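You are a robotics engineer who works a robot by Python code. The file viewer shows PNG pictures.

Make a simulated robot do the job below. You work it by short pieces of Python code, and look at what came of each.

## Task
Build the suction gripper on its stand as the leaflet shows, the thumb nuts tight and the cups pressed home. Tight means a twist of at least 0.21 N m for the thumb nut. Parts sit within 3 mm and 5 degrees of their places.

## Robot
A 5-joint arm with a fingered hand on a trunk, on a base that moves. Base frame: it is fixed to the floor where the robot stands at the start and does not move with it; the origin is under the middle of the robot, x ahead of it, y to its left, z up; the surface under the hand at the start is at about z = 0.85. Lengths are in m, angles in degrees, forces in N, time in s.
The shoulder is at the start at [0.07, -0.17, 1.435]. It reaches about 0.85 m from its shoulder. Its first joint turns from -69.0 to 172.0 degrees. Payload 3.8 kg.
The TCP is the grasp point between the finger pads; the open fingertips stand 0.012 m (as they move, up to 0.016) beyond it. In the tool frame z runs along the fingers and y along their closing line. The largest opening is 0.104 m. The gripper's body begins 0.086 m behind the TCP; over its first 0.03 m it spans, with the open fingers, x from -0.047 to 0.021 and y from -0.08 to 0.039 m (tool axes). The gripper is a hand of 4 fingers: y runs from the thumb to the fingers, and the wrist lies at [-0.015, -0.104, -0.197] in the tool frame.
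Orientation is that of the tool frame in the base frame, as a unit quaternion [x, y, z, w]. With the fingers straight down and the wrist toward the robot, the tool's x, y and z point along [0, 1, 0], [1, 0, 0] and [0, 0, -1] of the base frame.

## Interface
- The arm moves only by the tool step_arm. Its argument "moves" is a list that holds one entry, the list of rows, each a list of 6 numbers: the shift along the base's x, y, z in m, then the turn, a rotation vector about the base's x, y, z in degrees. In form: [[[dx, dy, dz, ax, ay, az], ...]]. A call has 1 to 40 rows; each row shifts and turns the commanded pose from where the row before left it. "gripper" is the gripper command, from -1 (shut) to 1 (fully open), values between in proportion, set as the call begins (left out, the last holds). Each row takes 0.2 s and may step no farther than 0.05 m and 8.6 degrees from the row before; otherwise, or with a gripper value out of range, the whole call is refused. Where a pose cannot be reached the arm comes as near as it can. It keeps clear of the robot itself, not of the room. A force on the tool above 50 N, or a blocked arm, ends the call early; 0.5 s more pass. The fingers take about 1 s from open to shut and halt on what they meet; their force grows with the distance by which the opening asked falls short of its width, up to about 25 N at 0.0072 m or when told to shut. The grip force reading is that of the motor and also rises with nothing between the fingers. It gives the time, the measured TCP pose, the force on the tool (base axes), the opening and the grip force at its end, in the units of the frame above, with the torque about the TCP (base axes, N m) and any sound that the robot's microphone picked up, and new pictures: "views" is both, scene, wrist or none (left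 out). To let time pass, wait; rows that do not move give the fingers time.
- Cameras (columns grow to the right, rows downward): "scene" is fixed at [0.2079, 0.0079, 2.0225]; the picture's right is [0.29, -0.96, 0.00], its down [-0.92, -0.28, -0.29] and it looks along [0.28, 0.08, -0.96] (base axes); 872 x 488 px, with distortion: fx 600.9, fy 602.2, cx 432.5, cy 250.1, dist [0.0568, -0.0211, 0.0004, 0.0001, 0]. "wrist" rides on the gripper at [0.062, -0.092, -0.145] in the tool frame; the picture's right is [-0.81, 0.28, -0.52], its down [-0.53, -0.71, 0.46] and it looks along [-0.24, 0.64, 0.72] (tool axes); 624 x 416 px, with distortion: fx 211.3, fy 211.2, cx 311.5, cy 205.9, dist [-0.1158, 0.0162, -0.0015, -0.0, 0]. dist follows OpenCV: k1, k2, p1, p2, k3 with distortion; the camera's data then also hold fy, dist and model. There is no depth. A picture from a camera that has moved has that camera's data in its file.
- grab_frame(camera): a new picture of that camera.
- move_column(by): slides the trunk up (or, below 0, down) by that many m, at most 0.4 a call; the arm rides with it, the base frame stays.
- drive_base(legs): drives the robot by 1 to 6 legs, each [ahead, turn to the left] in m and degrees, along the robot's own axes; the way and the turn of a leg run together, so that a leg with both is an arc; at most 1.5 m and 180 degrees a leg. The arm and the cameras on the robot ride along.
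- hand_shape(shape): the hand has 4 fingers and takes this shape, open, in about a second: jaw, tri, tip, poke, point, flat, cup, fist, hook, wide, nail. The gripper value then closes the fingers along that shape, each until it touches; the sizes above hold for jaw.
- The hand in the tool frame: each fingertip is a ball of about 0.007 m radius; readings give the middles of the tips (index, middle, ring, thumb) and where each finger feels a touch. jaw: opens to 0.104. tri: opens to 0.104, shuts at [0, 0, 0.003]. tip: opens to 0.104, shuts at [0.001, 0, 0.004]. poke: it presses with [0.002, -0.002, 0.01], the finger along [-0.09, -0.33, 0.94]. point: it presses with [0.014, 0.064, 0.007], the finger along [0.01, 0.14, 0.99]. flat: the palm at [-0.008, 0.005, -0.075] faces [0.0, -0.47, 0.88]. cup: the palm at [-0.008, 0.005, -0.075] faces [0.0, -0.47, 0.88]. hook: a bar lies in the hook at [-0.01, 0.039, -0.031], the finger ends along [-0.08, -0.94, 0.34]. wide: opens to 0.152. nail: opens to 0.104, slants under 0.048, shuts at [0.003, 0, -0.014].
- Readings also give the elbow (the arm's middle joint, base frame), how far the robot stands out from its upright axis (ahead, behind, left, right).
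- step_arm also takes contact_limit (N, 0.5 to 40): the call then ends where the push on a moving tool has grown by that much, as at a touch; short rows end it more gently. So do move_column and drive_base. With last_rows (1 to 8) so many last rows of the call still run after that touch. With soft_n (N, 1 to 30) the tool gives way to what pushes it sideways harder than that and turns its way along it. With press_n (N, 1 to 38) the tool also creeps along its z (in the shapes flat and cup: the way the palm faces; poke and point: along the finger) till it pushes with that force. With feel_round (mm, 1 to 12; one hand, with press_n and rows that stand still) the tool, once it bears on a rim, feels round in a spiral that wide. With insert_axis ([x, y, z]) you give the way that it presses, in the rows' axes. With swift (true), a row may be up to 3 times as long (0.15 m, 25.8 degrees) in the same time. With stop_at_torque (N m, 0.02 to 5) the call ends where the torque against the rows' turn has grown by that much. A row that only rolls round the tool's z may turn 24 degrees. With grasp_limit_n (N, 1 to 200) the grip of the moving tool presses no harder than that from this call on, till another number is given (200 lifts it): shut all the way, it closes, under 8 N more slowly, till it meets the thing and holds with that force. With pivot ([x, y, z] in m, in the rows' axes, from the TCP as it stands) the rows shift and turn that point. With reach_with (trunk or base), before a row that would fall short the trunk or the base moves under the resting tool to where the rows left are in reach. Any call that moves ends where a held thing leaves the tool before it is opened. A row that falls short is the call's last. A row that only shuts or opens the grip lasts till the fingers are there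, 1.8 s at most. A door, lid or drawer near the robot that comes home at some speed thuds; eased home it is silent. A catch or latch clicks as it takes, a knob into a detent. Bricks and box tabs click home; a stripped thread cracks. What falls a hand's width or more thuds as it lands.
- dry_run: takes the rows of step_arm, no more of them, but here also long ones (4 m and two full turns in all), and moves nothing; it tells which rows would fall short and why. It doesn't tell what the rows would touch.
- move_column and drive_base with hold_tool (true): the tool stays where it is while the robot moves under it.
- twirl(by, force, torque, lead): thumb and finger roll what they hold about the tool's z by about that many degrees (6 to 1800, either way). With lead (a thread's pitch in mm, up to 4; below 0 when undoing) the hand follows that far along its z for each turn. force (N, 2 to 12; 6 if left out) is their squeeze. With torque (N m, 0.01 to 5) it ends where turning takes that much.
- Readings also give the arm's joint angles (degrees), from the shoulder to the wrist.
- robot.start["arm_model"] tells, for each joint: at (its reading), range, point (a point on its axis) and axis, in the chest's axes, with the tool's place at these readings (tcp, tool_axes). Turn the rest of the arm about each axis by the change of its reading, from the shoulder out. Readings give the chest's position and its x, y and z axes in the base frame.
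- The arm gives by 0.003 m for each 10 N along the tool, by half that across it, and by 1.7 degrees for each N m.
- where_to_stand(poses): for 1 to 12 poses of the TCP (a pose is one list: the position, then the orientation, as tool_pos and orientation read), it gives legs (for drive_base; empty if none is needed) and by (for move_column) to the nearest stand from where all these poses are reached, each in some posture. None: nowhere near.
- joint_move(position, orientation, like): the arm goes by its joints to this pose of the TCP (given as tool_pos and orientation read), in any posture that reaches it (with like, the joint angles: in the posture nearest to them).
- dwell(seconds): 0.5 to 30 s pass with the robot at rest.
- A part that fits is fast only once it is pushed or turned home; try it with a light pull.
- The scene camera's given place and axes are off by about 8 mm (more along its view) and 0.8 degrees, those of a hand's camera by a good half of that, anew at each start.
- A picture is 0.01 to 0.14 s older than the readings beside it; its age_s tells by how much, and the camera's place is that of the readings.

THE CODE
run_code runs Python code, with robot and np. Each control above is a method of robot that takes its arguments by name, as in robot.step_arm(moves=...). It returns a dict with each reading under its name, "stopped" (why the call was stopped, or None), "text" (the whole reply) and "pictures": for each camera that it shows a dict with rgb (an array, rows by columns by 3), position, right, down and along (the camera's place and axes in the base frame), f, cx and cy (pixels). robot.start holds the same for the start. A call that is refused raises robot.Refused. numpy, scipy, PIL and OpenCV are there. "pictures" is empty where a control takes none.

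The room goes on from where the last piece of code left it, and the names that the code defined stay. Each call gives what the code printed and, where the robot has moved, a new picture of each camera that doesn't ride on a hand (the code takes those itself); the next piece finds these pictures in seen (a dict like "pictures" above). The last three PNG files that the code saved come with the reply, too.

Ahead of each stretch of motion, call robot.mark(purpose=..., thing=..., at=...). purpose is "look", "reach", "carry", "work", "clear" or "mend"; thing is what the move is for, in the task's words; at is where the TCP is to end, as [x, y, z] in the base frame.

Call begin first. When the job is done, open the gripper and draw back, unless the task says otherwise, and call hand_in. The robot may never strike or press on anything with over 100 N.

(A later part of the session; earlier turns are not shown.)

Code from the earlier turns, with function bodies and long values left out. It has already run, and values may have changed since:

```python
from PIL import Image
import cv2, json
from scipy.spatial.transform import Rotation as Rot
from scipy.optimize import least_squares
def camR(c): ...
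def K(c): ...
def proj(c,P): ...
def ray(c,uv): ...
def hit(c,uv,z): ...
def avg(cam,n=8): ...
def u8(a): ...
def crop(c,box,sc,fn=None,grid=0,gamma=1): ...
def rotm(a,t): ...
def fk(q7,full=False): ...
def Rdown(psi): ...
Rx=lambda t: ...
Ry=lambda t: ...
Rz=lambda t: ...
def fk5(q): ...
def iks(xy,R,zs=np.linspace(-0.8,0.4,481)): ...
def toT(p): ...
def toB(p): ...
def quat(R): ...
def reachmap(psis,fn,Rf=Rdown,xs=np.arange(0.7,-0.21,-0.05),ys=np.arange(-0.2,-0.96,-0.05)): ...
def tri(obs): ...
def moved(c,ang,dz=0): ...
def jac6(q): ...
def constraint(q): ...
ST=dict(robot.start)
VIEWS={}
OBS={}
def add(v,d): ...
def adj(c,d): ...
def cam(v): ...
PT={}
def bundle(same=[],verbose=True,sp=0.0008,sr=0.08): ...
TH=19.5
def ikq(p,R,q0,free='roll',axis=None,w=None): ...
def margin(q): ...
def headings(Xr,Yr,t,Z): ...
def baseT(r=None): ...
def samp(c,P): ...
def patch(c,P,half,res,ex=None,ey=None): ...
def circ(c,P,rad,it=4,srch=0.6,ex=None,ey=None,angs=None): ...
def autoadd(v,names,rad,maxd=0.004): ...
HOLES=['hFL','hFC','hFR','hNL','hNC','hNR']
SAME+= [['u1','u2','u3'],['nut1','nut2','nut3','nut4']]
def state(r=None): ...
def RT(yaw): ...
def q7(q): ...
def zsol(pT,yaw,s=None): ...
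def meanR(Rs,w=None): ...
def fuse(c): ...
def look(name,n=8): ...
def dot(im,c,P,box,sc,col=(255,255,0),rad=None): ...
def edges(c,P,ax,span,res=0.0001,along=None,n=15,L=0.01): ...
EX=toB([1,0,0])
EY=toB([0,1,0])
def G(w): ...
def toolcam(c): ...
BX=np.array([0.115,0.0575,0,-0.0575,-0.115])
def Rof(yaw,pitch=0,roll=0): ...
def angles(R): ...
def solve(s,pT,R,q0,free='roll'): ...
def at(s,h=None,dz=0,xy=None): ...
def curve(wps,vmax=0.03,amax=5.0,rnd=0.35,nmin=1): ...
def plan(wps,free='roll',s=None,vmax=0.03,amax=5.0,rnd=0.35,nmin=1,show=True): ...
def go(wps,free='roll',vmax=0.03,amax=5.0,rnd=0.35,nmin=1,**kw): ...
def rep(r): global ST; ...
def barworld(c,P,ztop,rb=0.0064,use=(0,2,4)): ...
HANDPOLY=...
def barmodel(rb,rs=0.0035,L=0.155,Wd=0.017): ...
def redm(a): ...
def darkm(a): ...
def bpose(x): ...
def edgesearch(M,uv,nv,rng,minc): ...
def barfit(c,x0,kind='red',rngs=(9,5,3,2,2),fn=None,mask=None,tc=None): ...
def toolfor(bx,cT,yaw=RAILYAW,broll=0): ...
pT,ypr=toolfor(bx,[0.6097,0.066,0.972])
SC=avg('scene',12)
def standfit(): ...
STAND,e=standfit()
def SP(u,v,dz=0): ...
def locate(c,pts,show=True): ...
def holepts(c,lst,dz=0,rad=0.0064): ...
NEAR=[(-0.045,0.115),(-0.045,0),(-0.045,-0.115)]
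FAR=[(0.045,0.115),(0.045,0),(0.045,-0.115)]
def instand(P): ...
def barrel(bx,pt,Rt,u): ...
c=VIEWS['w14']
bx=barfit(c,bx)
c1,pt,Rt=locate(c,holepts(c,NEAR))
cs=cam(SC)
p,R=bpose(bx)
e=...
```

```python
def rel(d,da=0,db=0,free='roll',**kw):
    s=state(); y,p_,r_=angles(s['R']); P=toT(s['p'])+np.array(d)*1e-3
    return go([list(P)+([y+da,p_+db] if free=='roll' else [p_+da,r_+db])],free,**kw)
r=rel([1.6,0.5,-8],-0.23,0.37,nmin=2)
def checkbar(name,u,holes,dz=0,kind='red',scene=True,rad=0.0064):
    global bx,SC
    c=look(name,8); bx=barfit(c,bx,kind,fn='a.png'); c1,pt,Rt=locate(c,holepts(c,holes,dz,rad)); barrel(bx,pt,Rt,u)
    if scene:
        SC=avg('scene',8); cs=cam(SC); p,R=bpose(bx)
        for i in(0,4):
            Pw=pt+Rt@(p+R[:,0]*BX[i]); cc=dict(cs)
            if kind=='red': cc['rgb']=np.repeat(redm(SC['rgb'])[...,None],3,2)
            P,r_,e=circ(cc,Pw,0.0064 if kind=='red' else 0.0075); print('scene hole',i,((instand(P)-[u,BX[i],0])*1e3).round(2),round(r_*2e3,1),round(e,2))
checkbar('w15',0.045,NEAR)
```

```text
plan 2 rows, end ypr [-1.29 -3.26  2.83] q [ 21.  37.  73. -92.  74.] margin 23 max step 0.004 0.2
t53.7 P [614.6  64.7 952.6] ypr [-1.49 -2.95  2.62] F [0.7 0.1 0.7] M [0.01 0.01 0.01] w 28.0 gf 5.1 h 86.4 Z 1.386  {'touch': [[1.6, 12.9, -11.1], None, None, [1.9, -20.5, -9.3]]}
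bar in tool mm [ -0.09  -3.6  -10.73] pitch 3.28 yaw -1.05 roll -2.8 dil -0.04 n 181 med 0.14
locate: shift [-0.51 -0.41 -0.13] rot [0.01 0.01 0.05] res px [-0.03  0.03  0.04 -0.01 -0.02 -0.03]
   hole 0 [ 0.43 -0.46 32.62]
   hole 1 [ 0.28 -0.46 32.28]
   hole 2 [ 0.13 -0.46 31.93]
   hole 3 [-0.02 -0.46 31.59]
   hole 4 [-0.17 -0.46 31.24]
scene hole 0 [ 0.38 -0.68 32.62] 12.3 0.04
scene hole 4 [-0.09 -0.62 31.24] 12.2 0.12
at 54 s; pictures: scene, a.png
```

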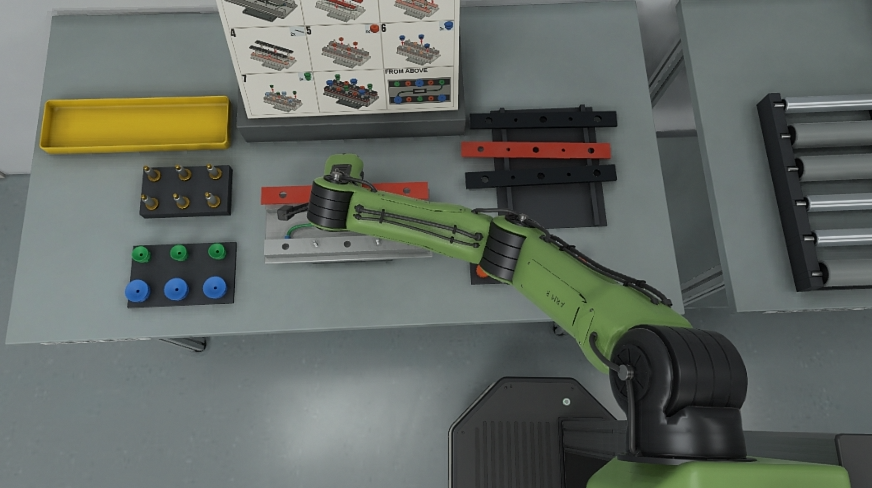

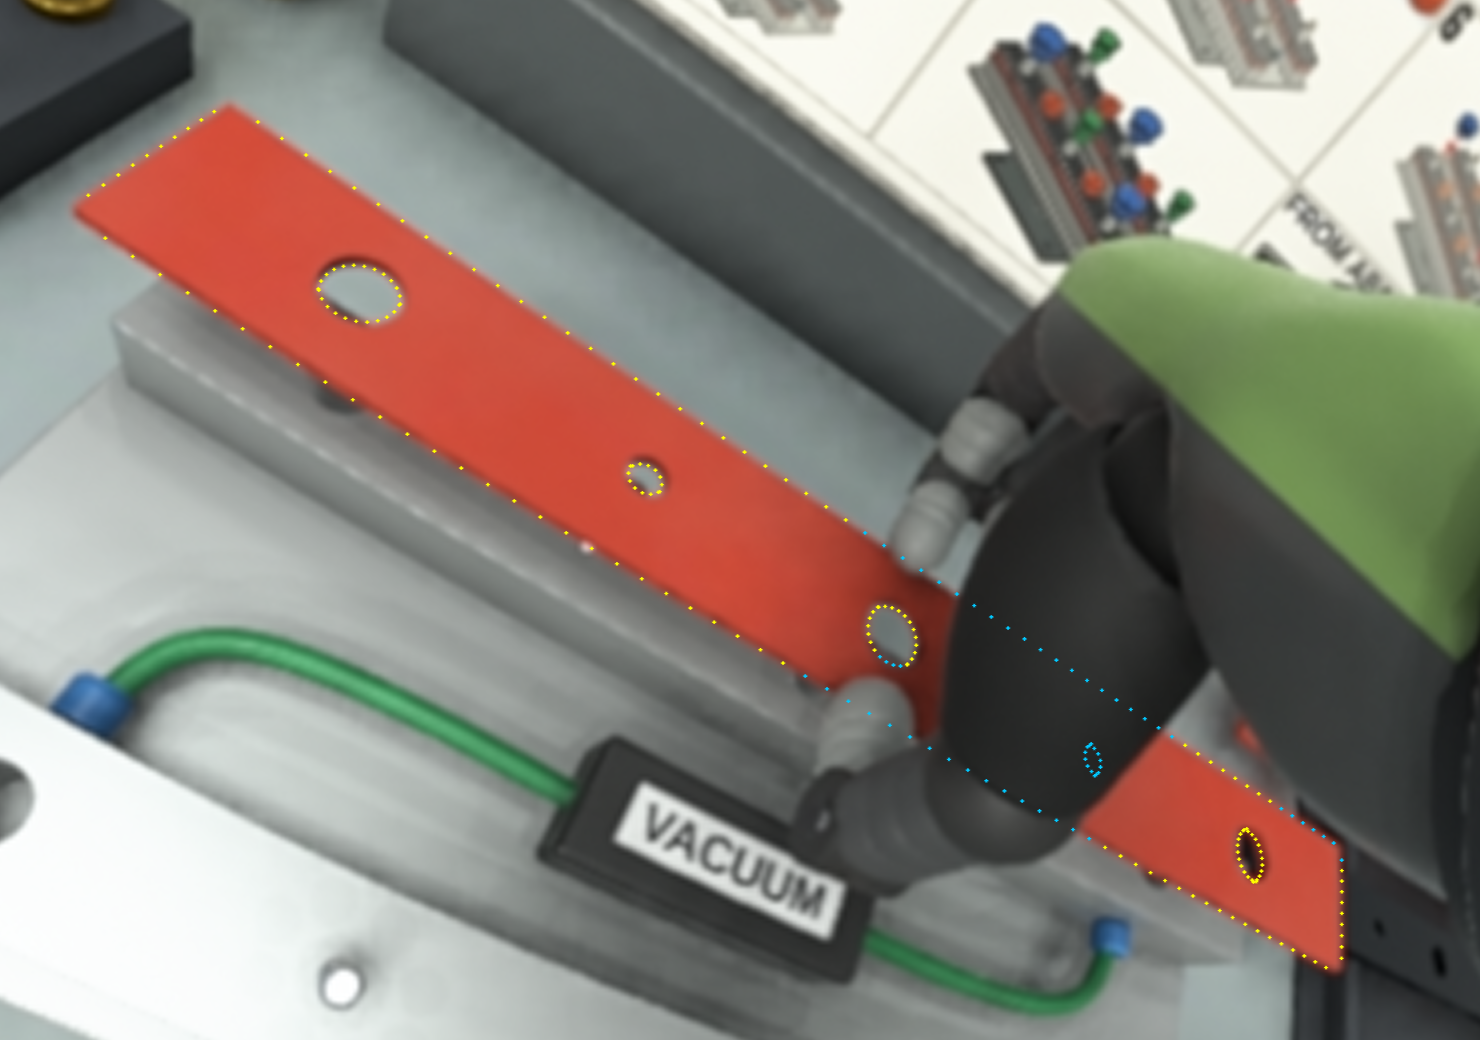

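```python
r=rep(robot.move_column(by=-0.010,contact_limit=2.5))
checkbar('w16',0.045,NEAR,scene=False)
```

```text
t55.0 P [614.1  64.4 941.5] ypr [-1.47 -2.9   2.7 ] F [ 0.4 -0.  -0.5] M [-0.04 -0.02  0.04] w 28.0 gf 4.9 h 86.4 Z 1.377  {'touch': [[2.4, 13.7, -11.0], None, None, [2.1, -20.1, -9.4]]}
bar in tool mm [ -0.07  -3.54 -10.66] pitch 3.24 yaw -1.05 roll -2.7 dil 0.02 n 177 med 0.12
locate: shift [-0.23  0.36  0.68] rot [0.04 0.01 0.04] res px [-0.04  0.01  0.1  -0.   -0.06 -0.02]
   hole 0 [ 0.    0.23 22.33]
   hole 1 [-0.11  0.23 21.97]
   hole 2 [-0.22  0.23 21.6 ]
   hole 3 [-0.34  0.23 21.24]
   hole 4 [-0.45  0.23 20.87]
at 55 s; pictures: scene, a.png
```

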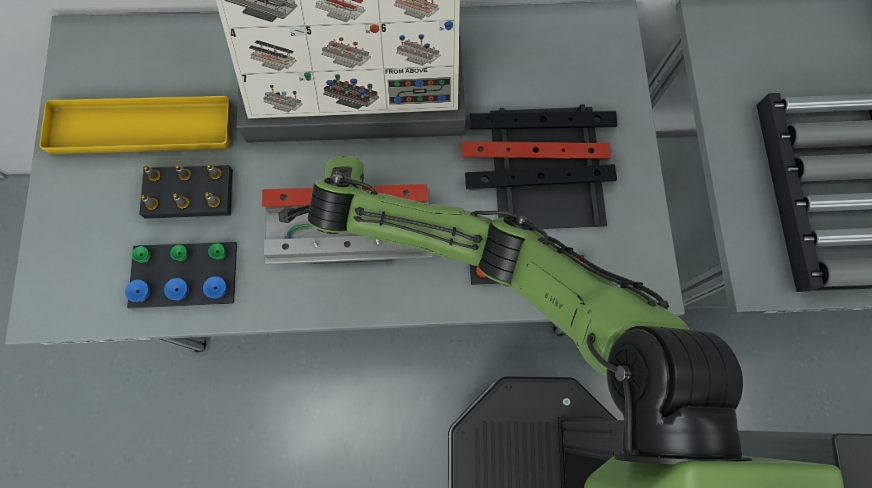

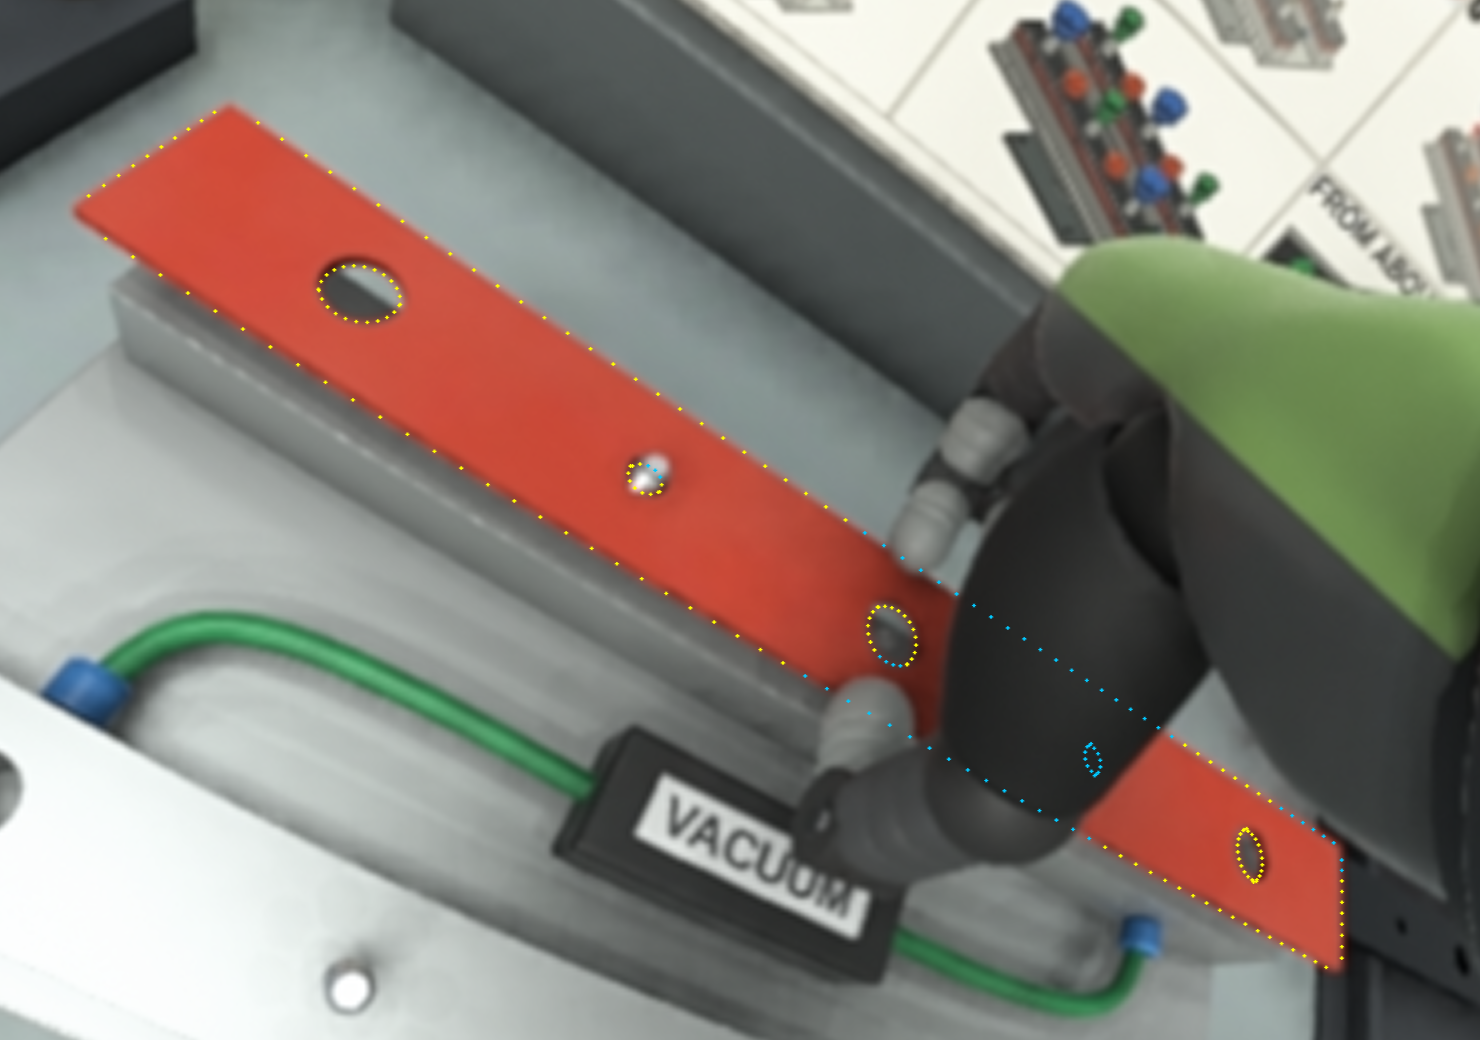

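```python
r=rep(robot.move_column(by=-0.0185,contact_limit=2.5))
robot.mark(purpose='clear',thing='first red bar',at=toB([0.614,0.064,0.965]).tolist())
r=rep(robot.step_arm(moves=[[[0]*6]],gripper=G(0.045)))
c=look('w17',6); bx=barfit(c,bx,fn='a.png'); c1,pt,Rt=locate(c,holepts(c,NEAR)); barrel(bx,pt,Rt,0.045)
s=state()
B2=barworld(VIEWS['w9'],[0.7254,-0.322,-3.3],0.8686,use=(0,1,2)); print(B2); print(barworld(SC,[0.7254,-0.322,-3.3],0.8686))
for h in(40,44,48,52):
    print(h,[(round(z-s['cp'][2],3),q.round(0)) for z,q in zsol(B2[:2],B2[2],at(s,h))])
```

```text
t56.9 P [614.8  65.1 924.6] ypr [-1.48 -2.83  2.69] F [-0.1  0.8 -0.6] M [ 0.01 -0.    0.  ] w 28.0 gf 4.9 h 86.4 Z 1.359  {'touch': [[2.2, 12.5, -11.6], None, None, [2.5, -20.8, -8.6]]}
t58.1 P [614.5  64.8 924.5] ypr [-1.5  -3.02  2.81] F [-0.1  0.3  0.7] M [-0.   -0.01  0.03] w 43.8 gf 0.0 h 86.4 Z 1.359  {'mean force': [0.27, 0.08, -0.02]}
bar in tool mm [ -0.16  -3.89 -11.03] pitch 2.78 yaw -1.05 roll -4.1 dil -0.25 n 175 med 0.11
locate: shift [-0.63  0.06 -0.77] rot [0.05 0.01 0.06] res px [-0.03  0.04  0.06 -0.03 -0.06 -0.01]
   hole 0 [-0.48 -0.07  3.24]
   hole 1 [-0.56 -0.06  3.35]
   hole 2 [-0.65 -0.06  3.46]
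   hole 3 [-0.74 -0.06  3.56]
   hole 4 [-0.83 -0.06  3.67]
   0 [ 733.2 -207.5  868.6] 13.2 0.11
   1 [ 729.1 -265.1  868.6] 6.9 0.08
   2 [ 725.6 -322.5  868.6] 12.4 0.12
[ 0.7255 -0.3225 -3.7751]
   0 [ 732.8 -207.5  868.6] 12.9 0.14
   2 [ 725.6 -322.2  868.6] 12.9 0.1
   4 [ 718.1 -436.7  868.6] 13.0 0.14
[ 0.7255 -0.3221 -3.6548]
40 [(np.float64(-0.426), array([ 17.,  25.,  90., -79.,  42.]))]
44 [(np.float64(-0.493), array([ 12.,  27.,  82., -68.,  48.]))]
48 [(np.float64(-0.54), array([  8.,  29.,  74., -59.,  53.]))]
52 [(np.float64(-0.577), array([  6.,  31.,  67., -52.,  58.]))]
at 58 s; pictures: scene, a.png
```

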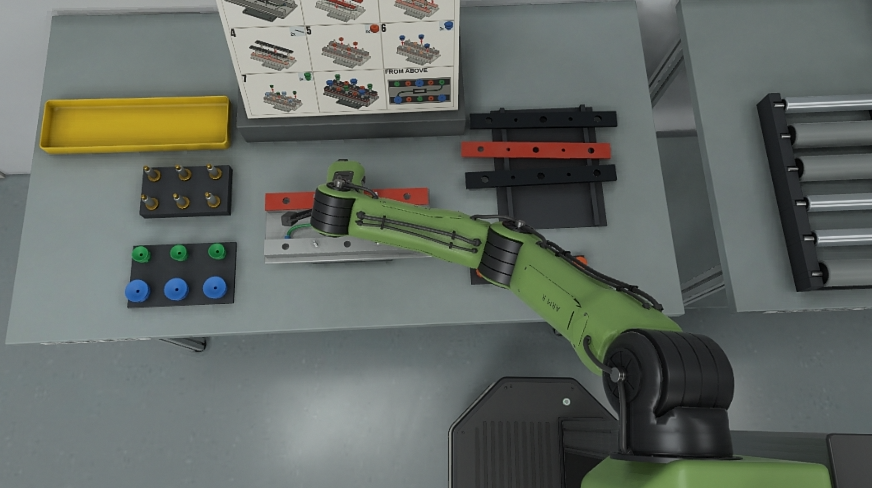

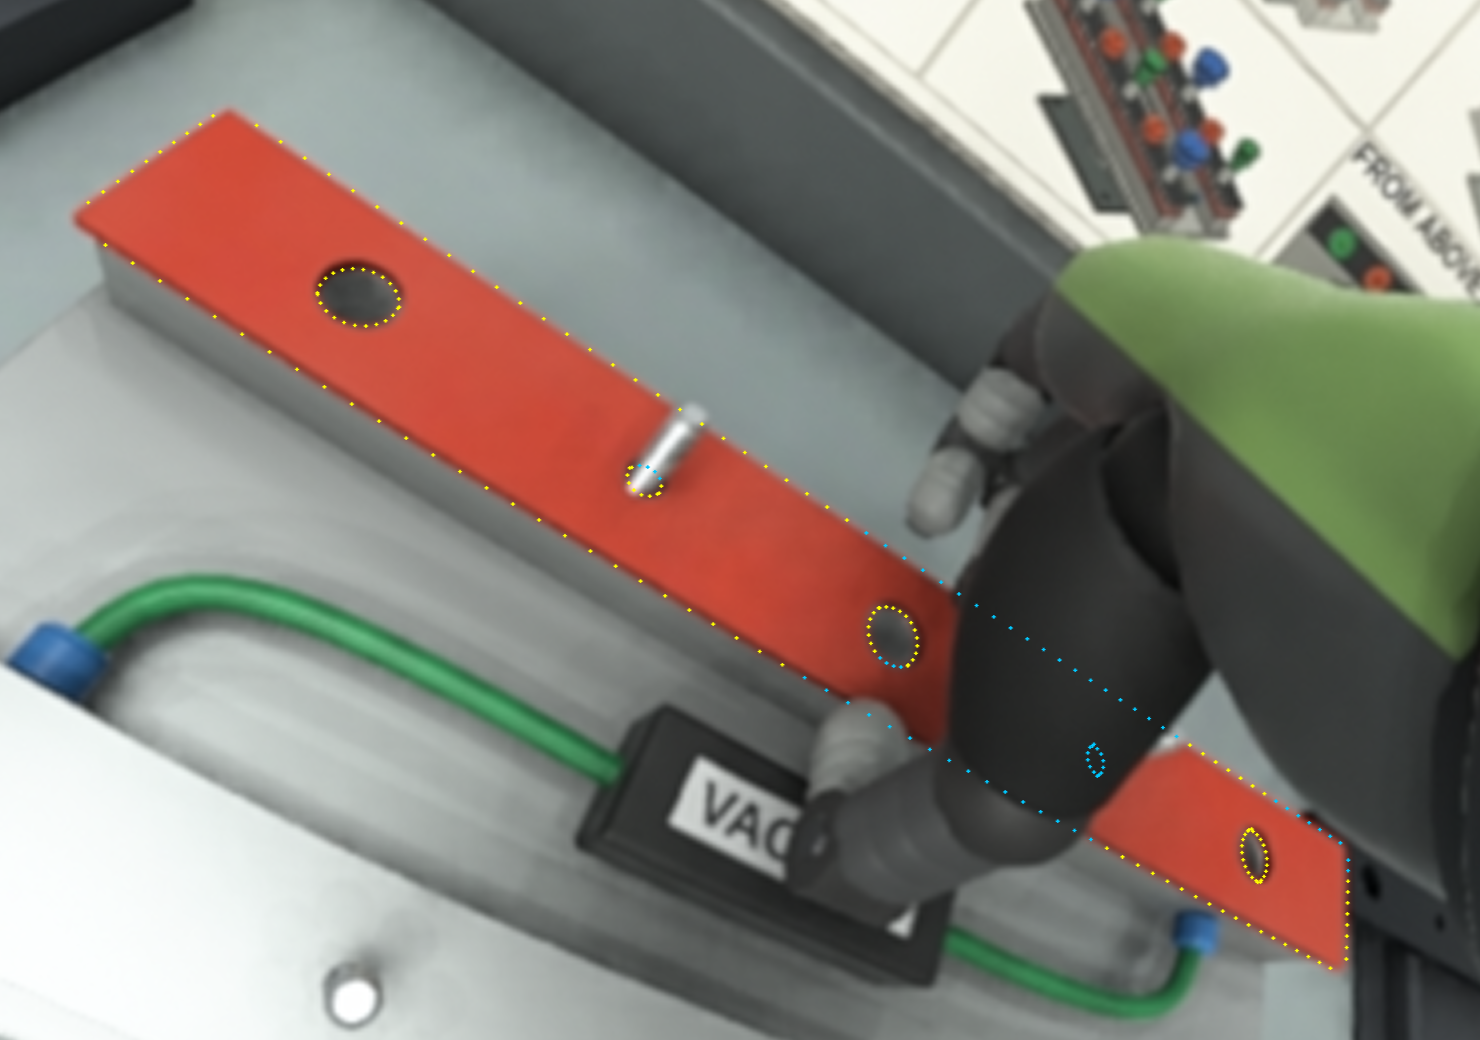

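```python
import inspect
tc=toolcam(VIEWS['w17'])
def hitx(c,uv,x):
    d=ray(c,uv)[0]; return c['position']+d*(x-c['position'][0])/d[0]
print(ST['fingertips'])
print('thumb pin',hitx(tc,(293.7,290.6),0.009),'thumb tip',hitx(tc,(305,266.5),0.001),'index tip',hitx(tc,(323.5,206.5),0.001))
s=state()
for Z in(0.0,0.03):
  for h in(88,90,92,94,96):
    q,a=solve(at(s,h,Z),[0.523,0.064,0.953],Rof(-1.3,-3,0),[5,38,90,-95,88]); print(Z,h,q.round(0),'roll %.1f'%a)
```

```text
[[0.0014, 0.0286, -0.0138], [-0.0084, -0.0042, -0.0479], [-0.0251, -0.0074, -0.0555], [0.0009, -0.0304, -0.0136]]
thumb pin [ 0.009  -0.0546 -0.0279] thumb tip [ 0.001  -0.0305 -0.014 ] index tip [ 0.001   0.0308 -0.0119]
0.0 88 [  16.   33.   92. -108.   79.] roll 5.1
0.0 90 [  14.   36.   93. -108.   81.] roll 2.6
0.0 92 [  11.   38.   95. -108.   84.] roll 0.1
0.0 94 [   8.   40.   96. -108.   87.] roll -2.5
0.0 96 [   5.   42.   97. -108.   90.] roll -5.1
0.03 88 [  15.   32.   87. -103.   80.] roll 6.3
0.03 90 [  13.   34.   89. -103.   82.] roll 3.9
0.03 92 [  10.   36.   91. -103.   85.] roll 1.5
0.03 94 [   7.   38.   92. -103.   88.] roll -0.9
0.03 96 [   4.   40.   93. -103.   91.] roll -3.4
at 58 s; pictures: none, as the robot has not moved
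```

```python
def barfit(c,x0,kind='red',rngs=(9,5,3,2,2),fn=None,mask=None,tc=None):
    """top face of a bar in the tool frame: x,y,z,pitch,yaw,roll"""
    tc=tc or toolcam(c); x=np.array(x0,float); th=THK[kind]
    P,N=barmodel(dict(red=0.0065,black=0.0075)[kind]); M=(redm if kind=='red' else darkm)(c['rgb'].astype(float))
    mk=np.zeros(M.shape,np.uint8); cv2.fillPoly(mk,[HANDPOLY if mask is None else mask],1); dil=0; r0=x[5]
    for rng in rngs:
        p,R=bpose(x); Pw=p+P@R.T; Nw=N@R.T; front=((tc['position']-Pw)*Nw).sum(1)>0
        Pm=P+np.outer(front,[0,0,th*(0.7 if kind=='red' else 1)]); Pw=p+Pm@R.T; Tw=np.cross(R[:,2],Nw)
        uv=proj(tc,Pw); tv=proj(tc,Pw+Tw*1e-4)-uv; nv=np.c_[tv[:,1],-tv[:,0]]; nv/=np.linalg.norm(nv,axis=1,keepdims=True)
        nv*=np.sign(((proj(tc,Pw+Nw*1e-4)-uv)*nv).sum(1))[:,None]
        off,ok=edgesearch(M,uv,nv,rng,5 if kind=='red' else 3)
        ii=np.clip(uv.round().astype(int),0,[M.shape[1]-1,M.shape[0]-1]); ok&=mk[ii[:,1],ii[:,0]]==0
        if kind=='black': ok&=~((np.abs(P[:,0])<0.1)&(np.abs(P[:,1])<0.009)&(np.abs(P[:,0])>0.02)); ok&=~((np.abs(P[:,0])<0.13)&(P[:,0]<0.02)&(np.abs(P[:,1])<0.009))
        tg=uv+nv*off[:,None]
        def f(y):
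            p,R=bpose(y); return np.r_[((proj(tc,p+Pm[ok]@R.T)-tg[ok])*nv[ok]).sum(1)+y[6],(y[5]-r0)*0.03,y[6]*0.5]
        s=least_squares(f,np.r_[x,dil],x_scale=[1e-3]*3+[0.3,0.3,2,0.5],loss='cauchy',f_scale=max(0.25,rng/6 if rng>2 else 0)); x=s.x[:6]; dil=s.x[6]
    print('bar in tool mm',(x[:3]*1e3).round(2),'pitch %.2f yaw %.2f roll %.1f dil %.2f n %d med %.2f'%(x[3],x[4],x[5],dil,ok.sum(),np.median(np.abs(s.fun))))
    if fn:
        box=(90,80,460,340); im=crop(c,box,3.5,gamma=1 if kind=='red' else 0.6); p,R=bpose(x)
        for (u,v),o in zip(proj(tc,p+Pm@R.T),ok): cv2.circle(im,(int((u-box[0])*56),int((v-box[1])*56)),20,(255,255,0) if o else (0,200,255),-1,cv2.LINE_AA,4)
        Image.fromarray(im).save(fn)
    return x
THK=dict(red=0.003,black=0.008)
def turned(s,h,pT):
    """where a bench point must be now so that it lies at pT once the base has turned to heading h"""
    c=toT(s['cp']); v=Rz(s['h']-h)@(np.array(pT)-c); return c+v
r=rep(robot.move_column(by=0.03))
robot.mark(purpose='reach',thing='second red bar',at=toB([0.7275,-0.3223,0.857]).tolist())
s=state(); H2=47.0; P=turned(s,H2,[0.70,-0.3223,0.98]); p=toT(s['p']); print(P)
r=go([[p[0]-0.005,p[1],0.978,0,-2],list(P)+[-3.7+s['h']-H2-3,0]],gripper=G(0.041),amax=7)
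r=rep(robot.drive_base(legs=[[0,H2-s['h']]]))
r=go([[0.7275,-0.3223,0.925,-3.7,0],[0.7275,-0.3223,0.875,-3.7,0]])
c=look('w18',8); B2=barworld(c,B2,0.8686); print(B2,toT(c['tp']),ST['fingertips']); crop(c,(100,80,460,340),3.5,'a.png',20)
```

```text
t59.2 P [613.3  64.8 952.6] ypr [-1.48 -3.06  2.68] F [ 0.3 -0.1 -0.1] M [ 0.01 -0.    0.  ] w 44.0 gf 0.1 h 86.4 Z 1.385  
[0.5159 0.0747 0.98  ]
plan 8 rows, end ypr [32.67 -0.   -5.6 ] q [  4.  36. 104. -84.  59.] margin 20 max step 0.018 6.0
t61.2 P [515.9  72.6 981.3] ypr [32.8  -0.37 -5.56] F [-0.2 -0.2  0.3] M [ 0.03 -0.01  0.03] w 41.3 gf 0.1 h 86.4 Z 1.385  
t63.5 P [ 700.  -322.5  980.7] ypr [-6.53 -0.28 -5.46] F [ 0.   0.3 -0.5] M [-0.02  0.03 -0.01] w 41.3 gf 0.0 h 47.2 Z 1.385  
plan 6 rows, end ypr [-3.7   0.   -1.31] q [  8.  30.  80. -64.  53.] margin 33 max step 0.025 1.3
t65.9 P [ 728.1 -321.6  874.3] ypr [-3.56 -0.04 -1.43] F [-0.3  0.3 -0.3] M [-0.01  0.03  0.  ] w 41.3 gf 0.1 h 47.3 Z 1.385  
   0 [ 732.9 -207.2  868.6] 13.2 0.06
   2 [ 725.8 -322.   868.6] 13.0 0.12
   4 [ 718.5 -437.3  868.6] 12.3 0.13
[ 0.7257 -0.3222 -3.5892] [ 0.7278 -0.322   0.8745] [[0.0011, 0.0283, -0.0147], [-0.0091, -0.0039, -0.0471], [-0.0252, -0.0071, -0.0547], [0.0012, -0.0276, -0.0152]]
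at 66 s; pictures: scene, a.png
```

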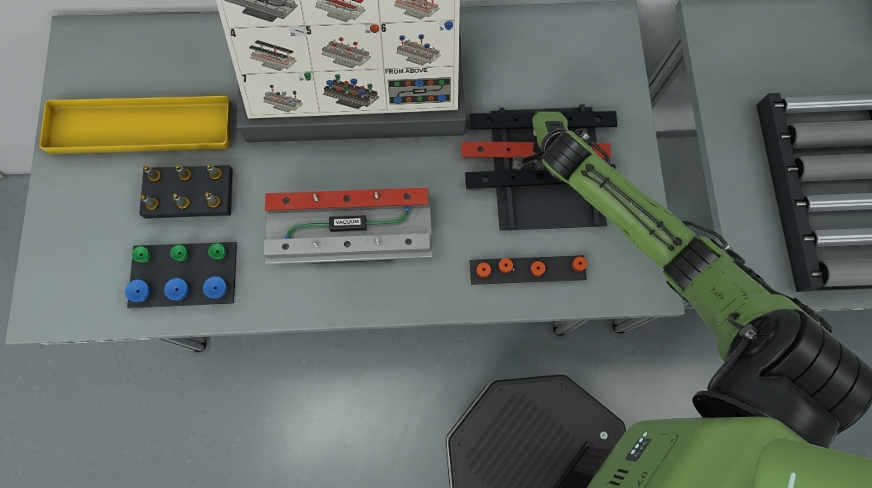

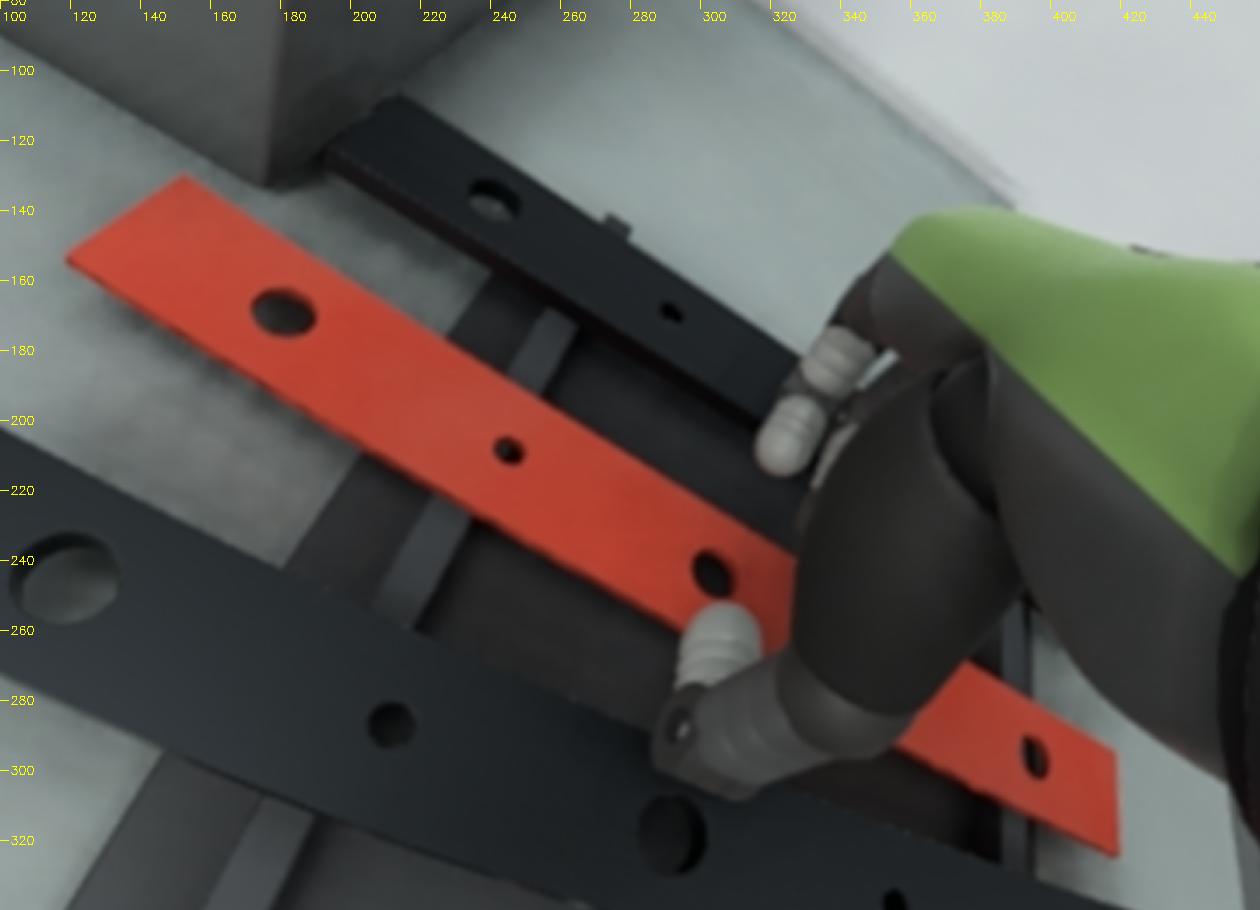

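```python
bx=barfit(c,[0,-0.002,0.006,0,0,1]); barfit(VIEWS['w10'],[0.001,-0.002,-0.011,0,0,-2])
dz=-(bx[2]*1e3+10.7); print(dz)
r=rel([-0.8,-1.9,dz],0,0,contact_limit=3)
r=rep(robot.step_arm(moves=[[[0]*6]],gripper=-1,grasp_limit_n=7)); print(r['fingertips'])
c=look('w19',6); bx=barfit(c,[0.001,-0.003,-0.011,0,0,0],fn='a.png')
```

```text
bar in tool mm [-0.16 -2.08  5.86] pitch 0.03 yaw -0.01 roll 0.6 dil 0.14 n 186 med 0.15
bar in tool mm [ -0.06  -3.16 -11.  ] pitch -0.15 yaw -0.28 roll -2.7 dil 0.23 n 178 med 0.15
-16.564411002920608
plan 1 rows, end ypr [-3.62 -0.04 -0.51] q [  9.  29.  76. -61.  53.] margin 52 max step 0.017 0.9
t67.2 P [ 726.  -323.1  862.7] ypr [-3.55  0.07 -0.78] F [ 1.5 -0.1  2.5] M [-0.02  0.08 -0.01] w 41.6 gf 0.1 h 47.3 Z 1.385 STOP stopped in row 1: the force on the tool changed by as much as was asked; the commanded pose now lies on the row's line, as far along as the tool got {'touch': [None, None, None, [0.6, -47.0, -12.3]], 'stopped in row 1': "the force on the tool changed by as much as was asked; the commanded pose now lies on the row's line, as far along as the tool got"}
t69.3 P [ 727.2 -324.2  863.6] ypr [-3.57  0.   -0.89] F [ 0.6 -0.3  0.8] M [ 0.01 -0.   -0.02] w 0.0 gf 2.2 h 47.3 Z 1.386  {'mean force': [-0.09, 0.08, 1.09]}
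[[0.0032, 0.0051, -0.0124], [-0.0091, -0.0039, -0.0471], [-0.0252, -0.0071, -0.0547], [0.0022, -0.0075, -0.0137]]
bar in tool mm [ 1.97 -1.37 -5.63] pitch -0.12 yaw 0.03 roll -0.2 dil 0.12 n 168 med 0.13
at 69 s; pictures: scene, a.png
```

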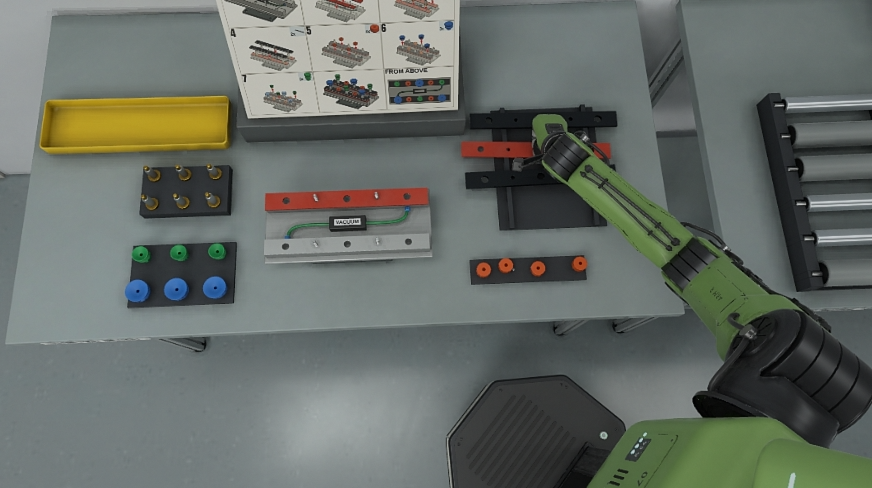

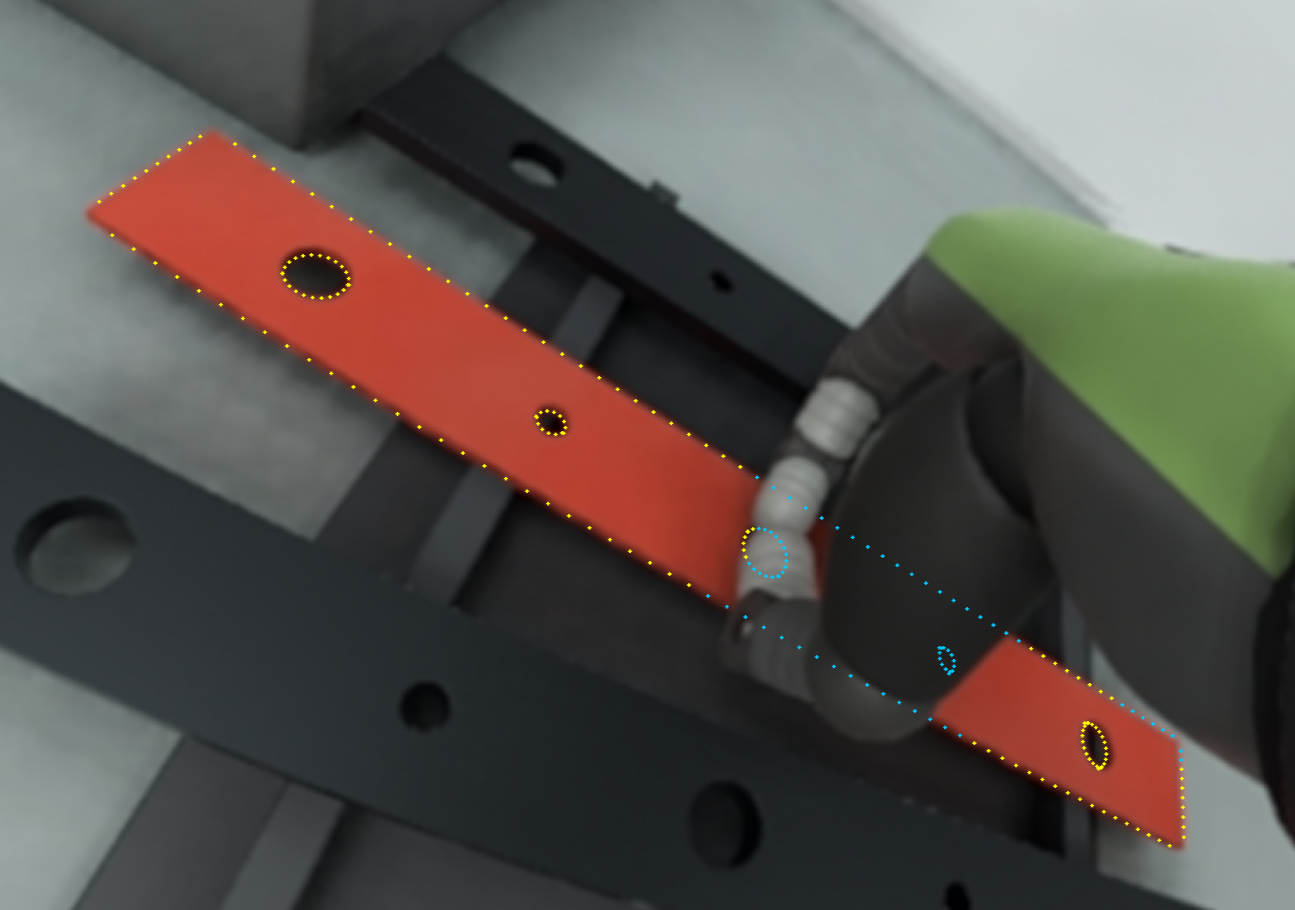

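```python
robot.mark(purpose='mend',thing='near black bar (in the thumb\'s way)',at=toB([0.644,-0.3275,0.8625]).tolist())
r=go([[0.720,-0.325,0.880,-3,0],[0.662,-0.3275,0.880,-0.4,0],[0.660,-0.3275,0.873,-0.4,0]],gripper=G(0.047),vmax=0.02)
r=go([[0.660,-0.3275,0.8625,-0.4,0],[0.644,-0.3275,0.8625,-0.4,0]],contact_limit=4,vmax=0.008,rnd=0.2)
c=look('w20',6); crop(c,(100,80,460,340),3.5,'a.png',20)
```

```text
plan 7 rows, end ypr [-0.4   0.   -0.01] q [ -2.  30.  94. -68.  55.] margin 46 max step 0.015 0.8
t71.2 P [ 659.8 -328.3  872.3] ypr [-0.57  0.02  0.02] F [ 0.7 -1.   0.3] M [-0.02 -0.02 -0.02] w 46.4 gf 0.0 h 47.3 Z 1.385  
plan 6 rows, end ypr [-0.4  0.   1.6] q [ -4.  28.  95. -69.  55.] margin 46 max step 0.006 0.4
t73.6 P [ 644.  -326.9  862.7] ypr [-0.45  0.08  1.6 ] F [0.4 0.2 0.7] M [-0.02 -0.   -0.03] w 47.2 gf 0.1 h 47.2 Z 1.385  {'touch': [[1.1, 25.2, -11.8], None, None, None]}
at 74 s; pictures: scene, a.png
```

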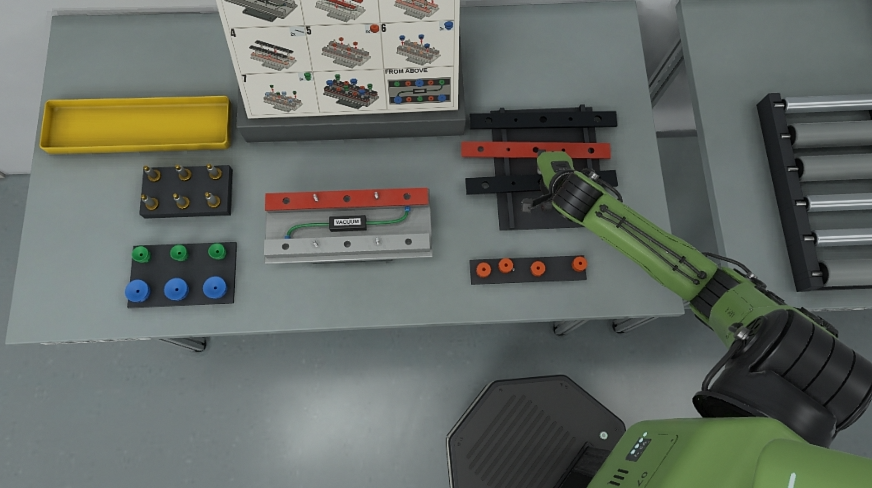

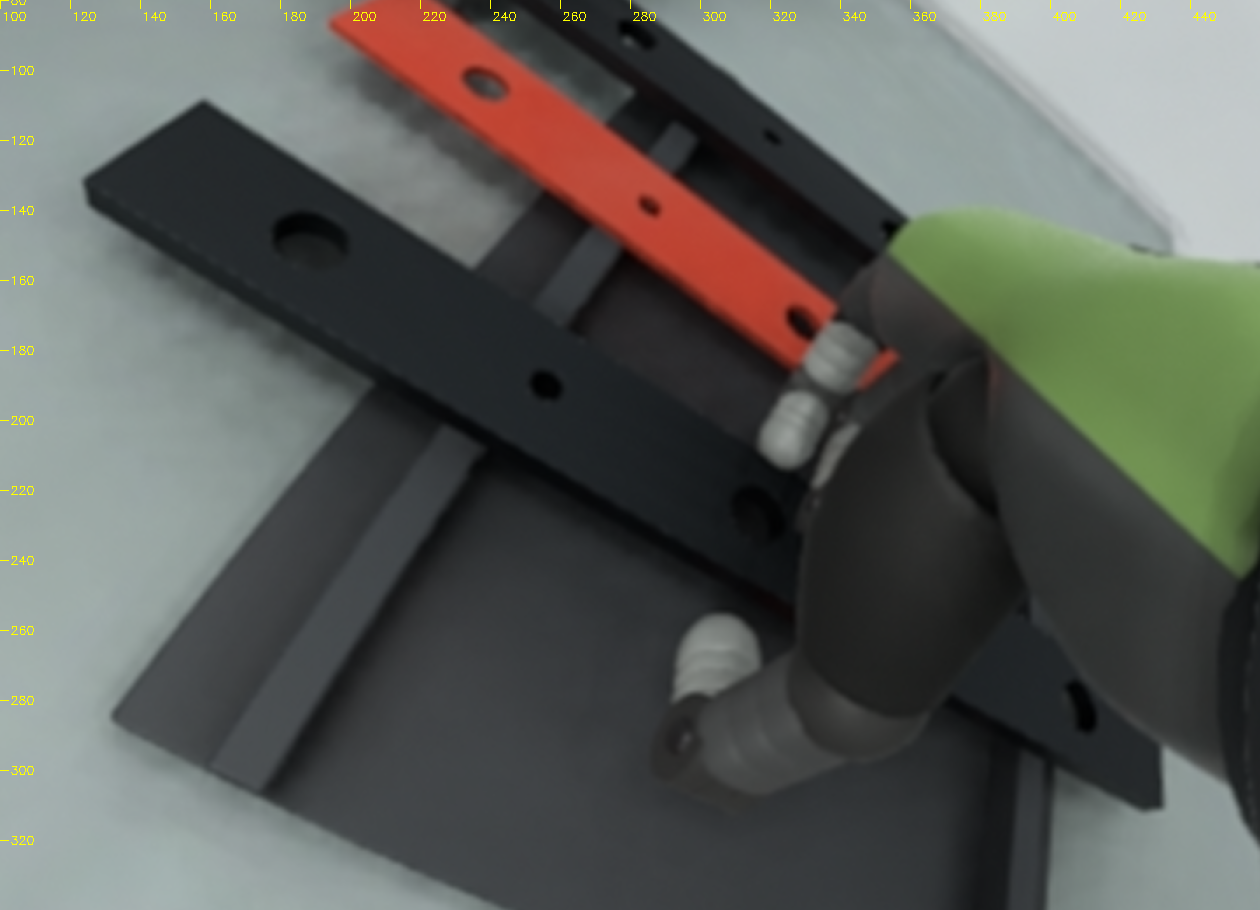

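```python
robot.mark(purpose='reach',thing='second red bar',at=toB([0.7238,-0.324,0.858]).tolist())
r=go([[0.650,-0.327,0.868,-0.5,0],[0.655,-0.327,0.882,-0.7,0],[0.7238,-0.324,0.882,-3.6,0],[0.7238,-0.324,0.872,-3.6,0]],vmax=0.02)
r=go([[0.7238,-0.324,0.858,-3.6,0]],gripper=G(0.041),contact_limit=3,nmin=2)
c=look('w21',6); bx=barfit(c,[0.001,0.002,-0.0105,0,0,0],fn='a.png'); print(ST['fingertips'])
```

```text
plan 7 rows, end ypr [-3.6   0.   -1.26] q [  8.  30.  80. -64.  53.] margin 45 max step 0.018 1.1
t75.5 P [ 723.6 -324.2  871.9] ypr [-3.56 -0.02 -1.08] F [ 0.5 -0.4  0. ] M [-0.   -0.04  0.02] w 47.0 gf 0.1 h 47.2 Z 1.385  
plan 2 rows, end ypr [-3.6   0.   -0.34] q [  8.  29.  77. -61.  53.] margin 52 max step 0.007 0.4
t76.9 P [ 724.2 -323.   857.8] ypr [-3.52  0.09 -0.33] F [ 1.4 -0.7  0.1] M [ 0.    0.06 -0.01] w 41.9 gf 0.0 h 47.3 Z 1.385  {'touch': [None, None, None, [-0.7, -57.3, -16.5]]}
bar in tool mm [  0.49   1.85 -10.47] pitch -0.06 yaw 0.08 roll -0.6 dil 0.22 n 180 med 0.12
[[0.001, 0.0288, -0.0145], [-0.0091, -0.0039, -0.0471], [-0.0252, -0.0071, -0.0547], [0.0019, -0.029, -0.0143]]
at 77 s; pictures: scene, a.png
```

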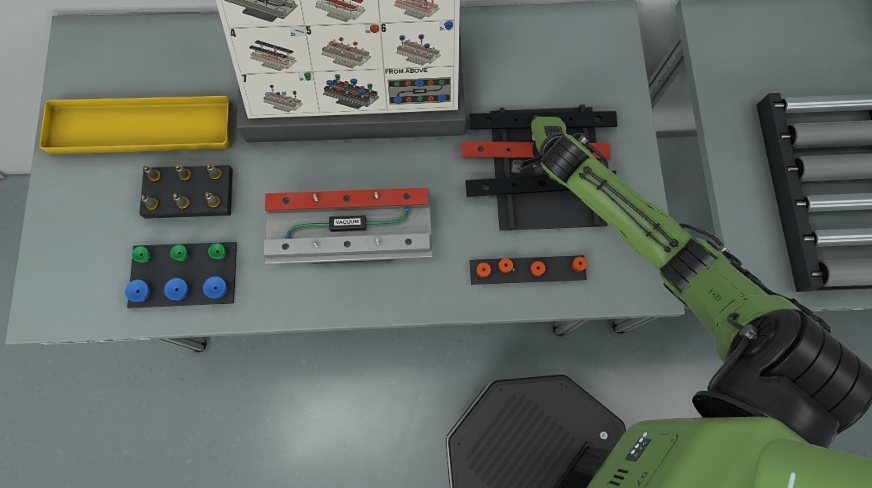

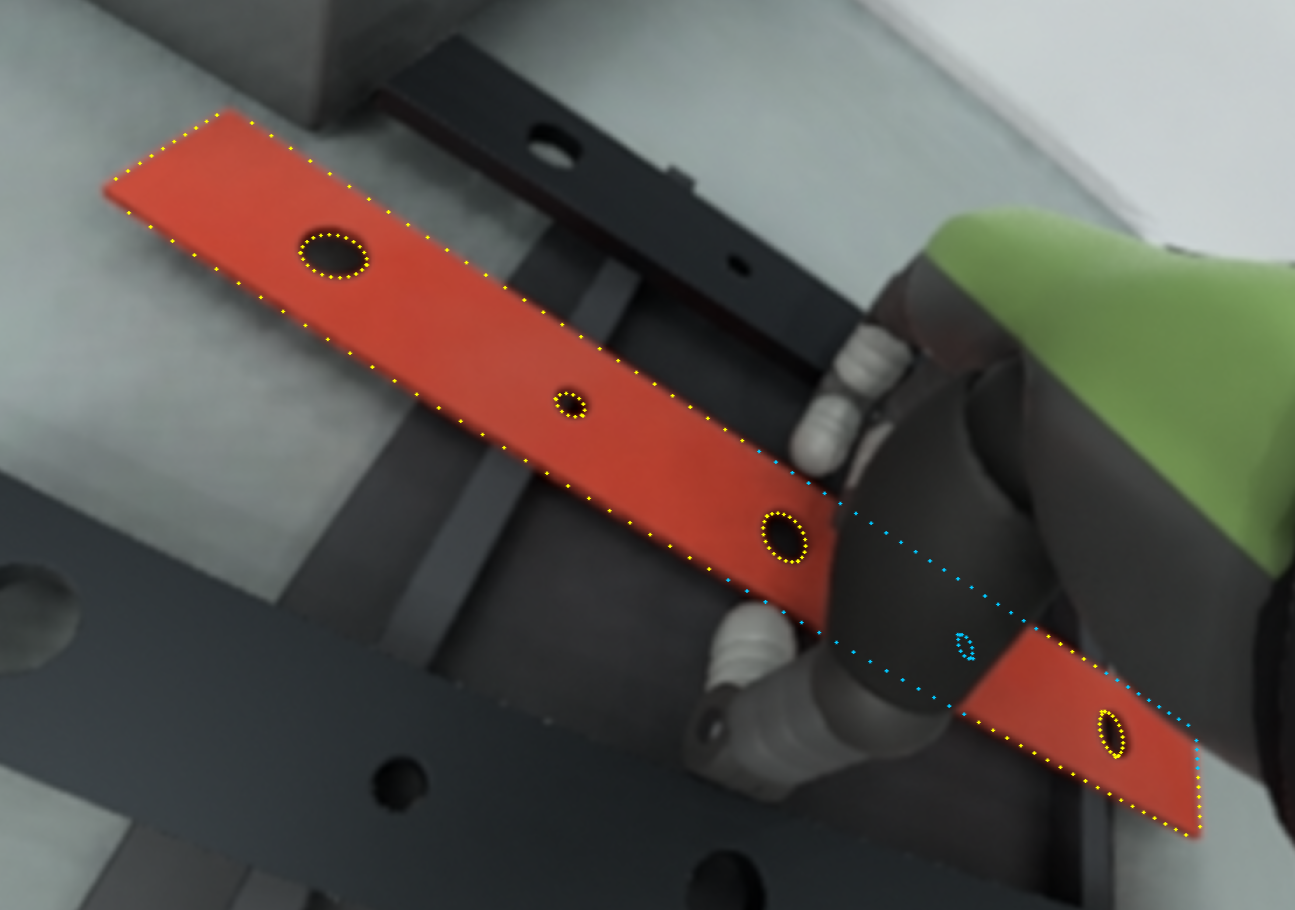

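```python
r=rep(robot.step_arm(moves=[[[0]*6]],gripper=-1,grasp_limit_n=7)); print(r['fingertips'])
c=look('w22',6); bx=barfit(c,[0.001,-0.002,-0.0105,0,0,0],fn='a.png')
```

```text
t78.0 P [ 724.3 -324.2  859.7] ypr [-3.53  0.03 -0.49] F [-0.2  0.8  0.8] M [0.01 0.01 0.  ] w 29.4 gf 5.5 h 47.3 Z 1.386  {'mean force': [0.07, 0.16, 0.08], 'touch': [[0.1, 15.5, -9.0], None, None, [-0.6, -18.8, -8.6]]}
[[0.0021, 0.0217, -0.0139], [-0.0086, -0.0033, -0.0481], [-0.0259, -0.0069, -0.0571], [0.0022, -0.0238, -0.0152]]
bar in tool mm [ 1.96 -0.87 -9.55] pitch -0.03 yaw -0.07 roll -0.5 dil 0.20 n 182 med 0.13
at 78 s; pictures: scene, a.png
```

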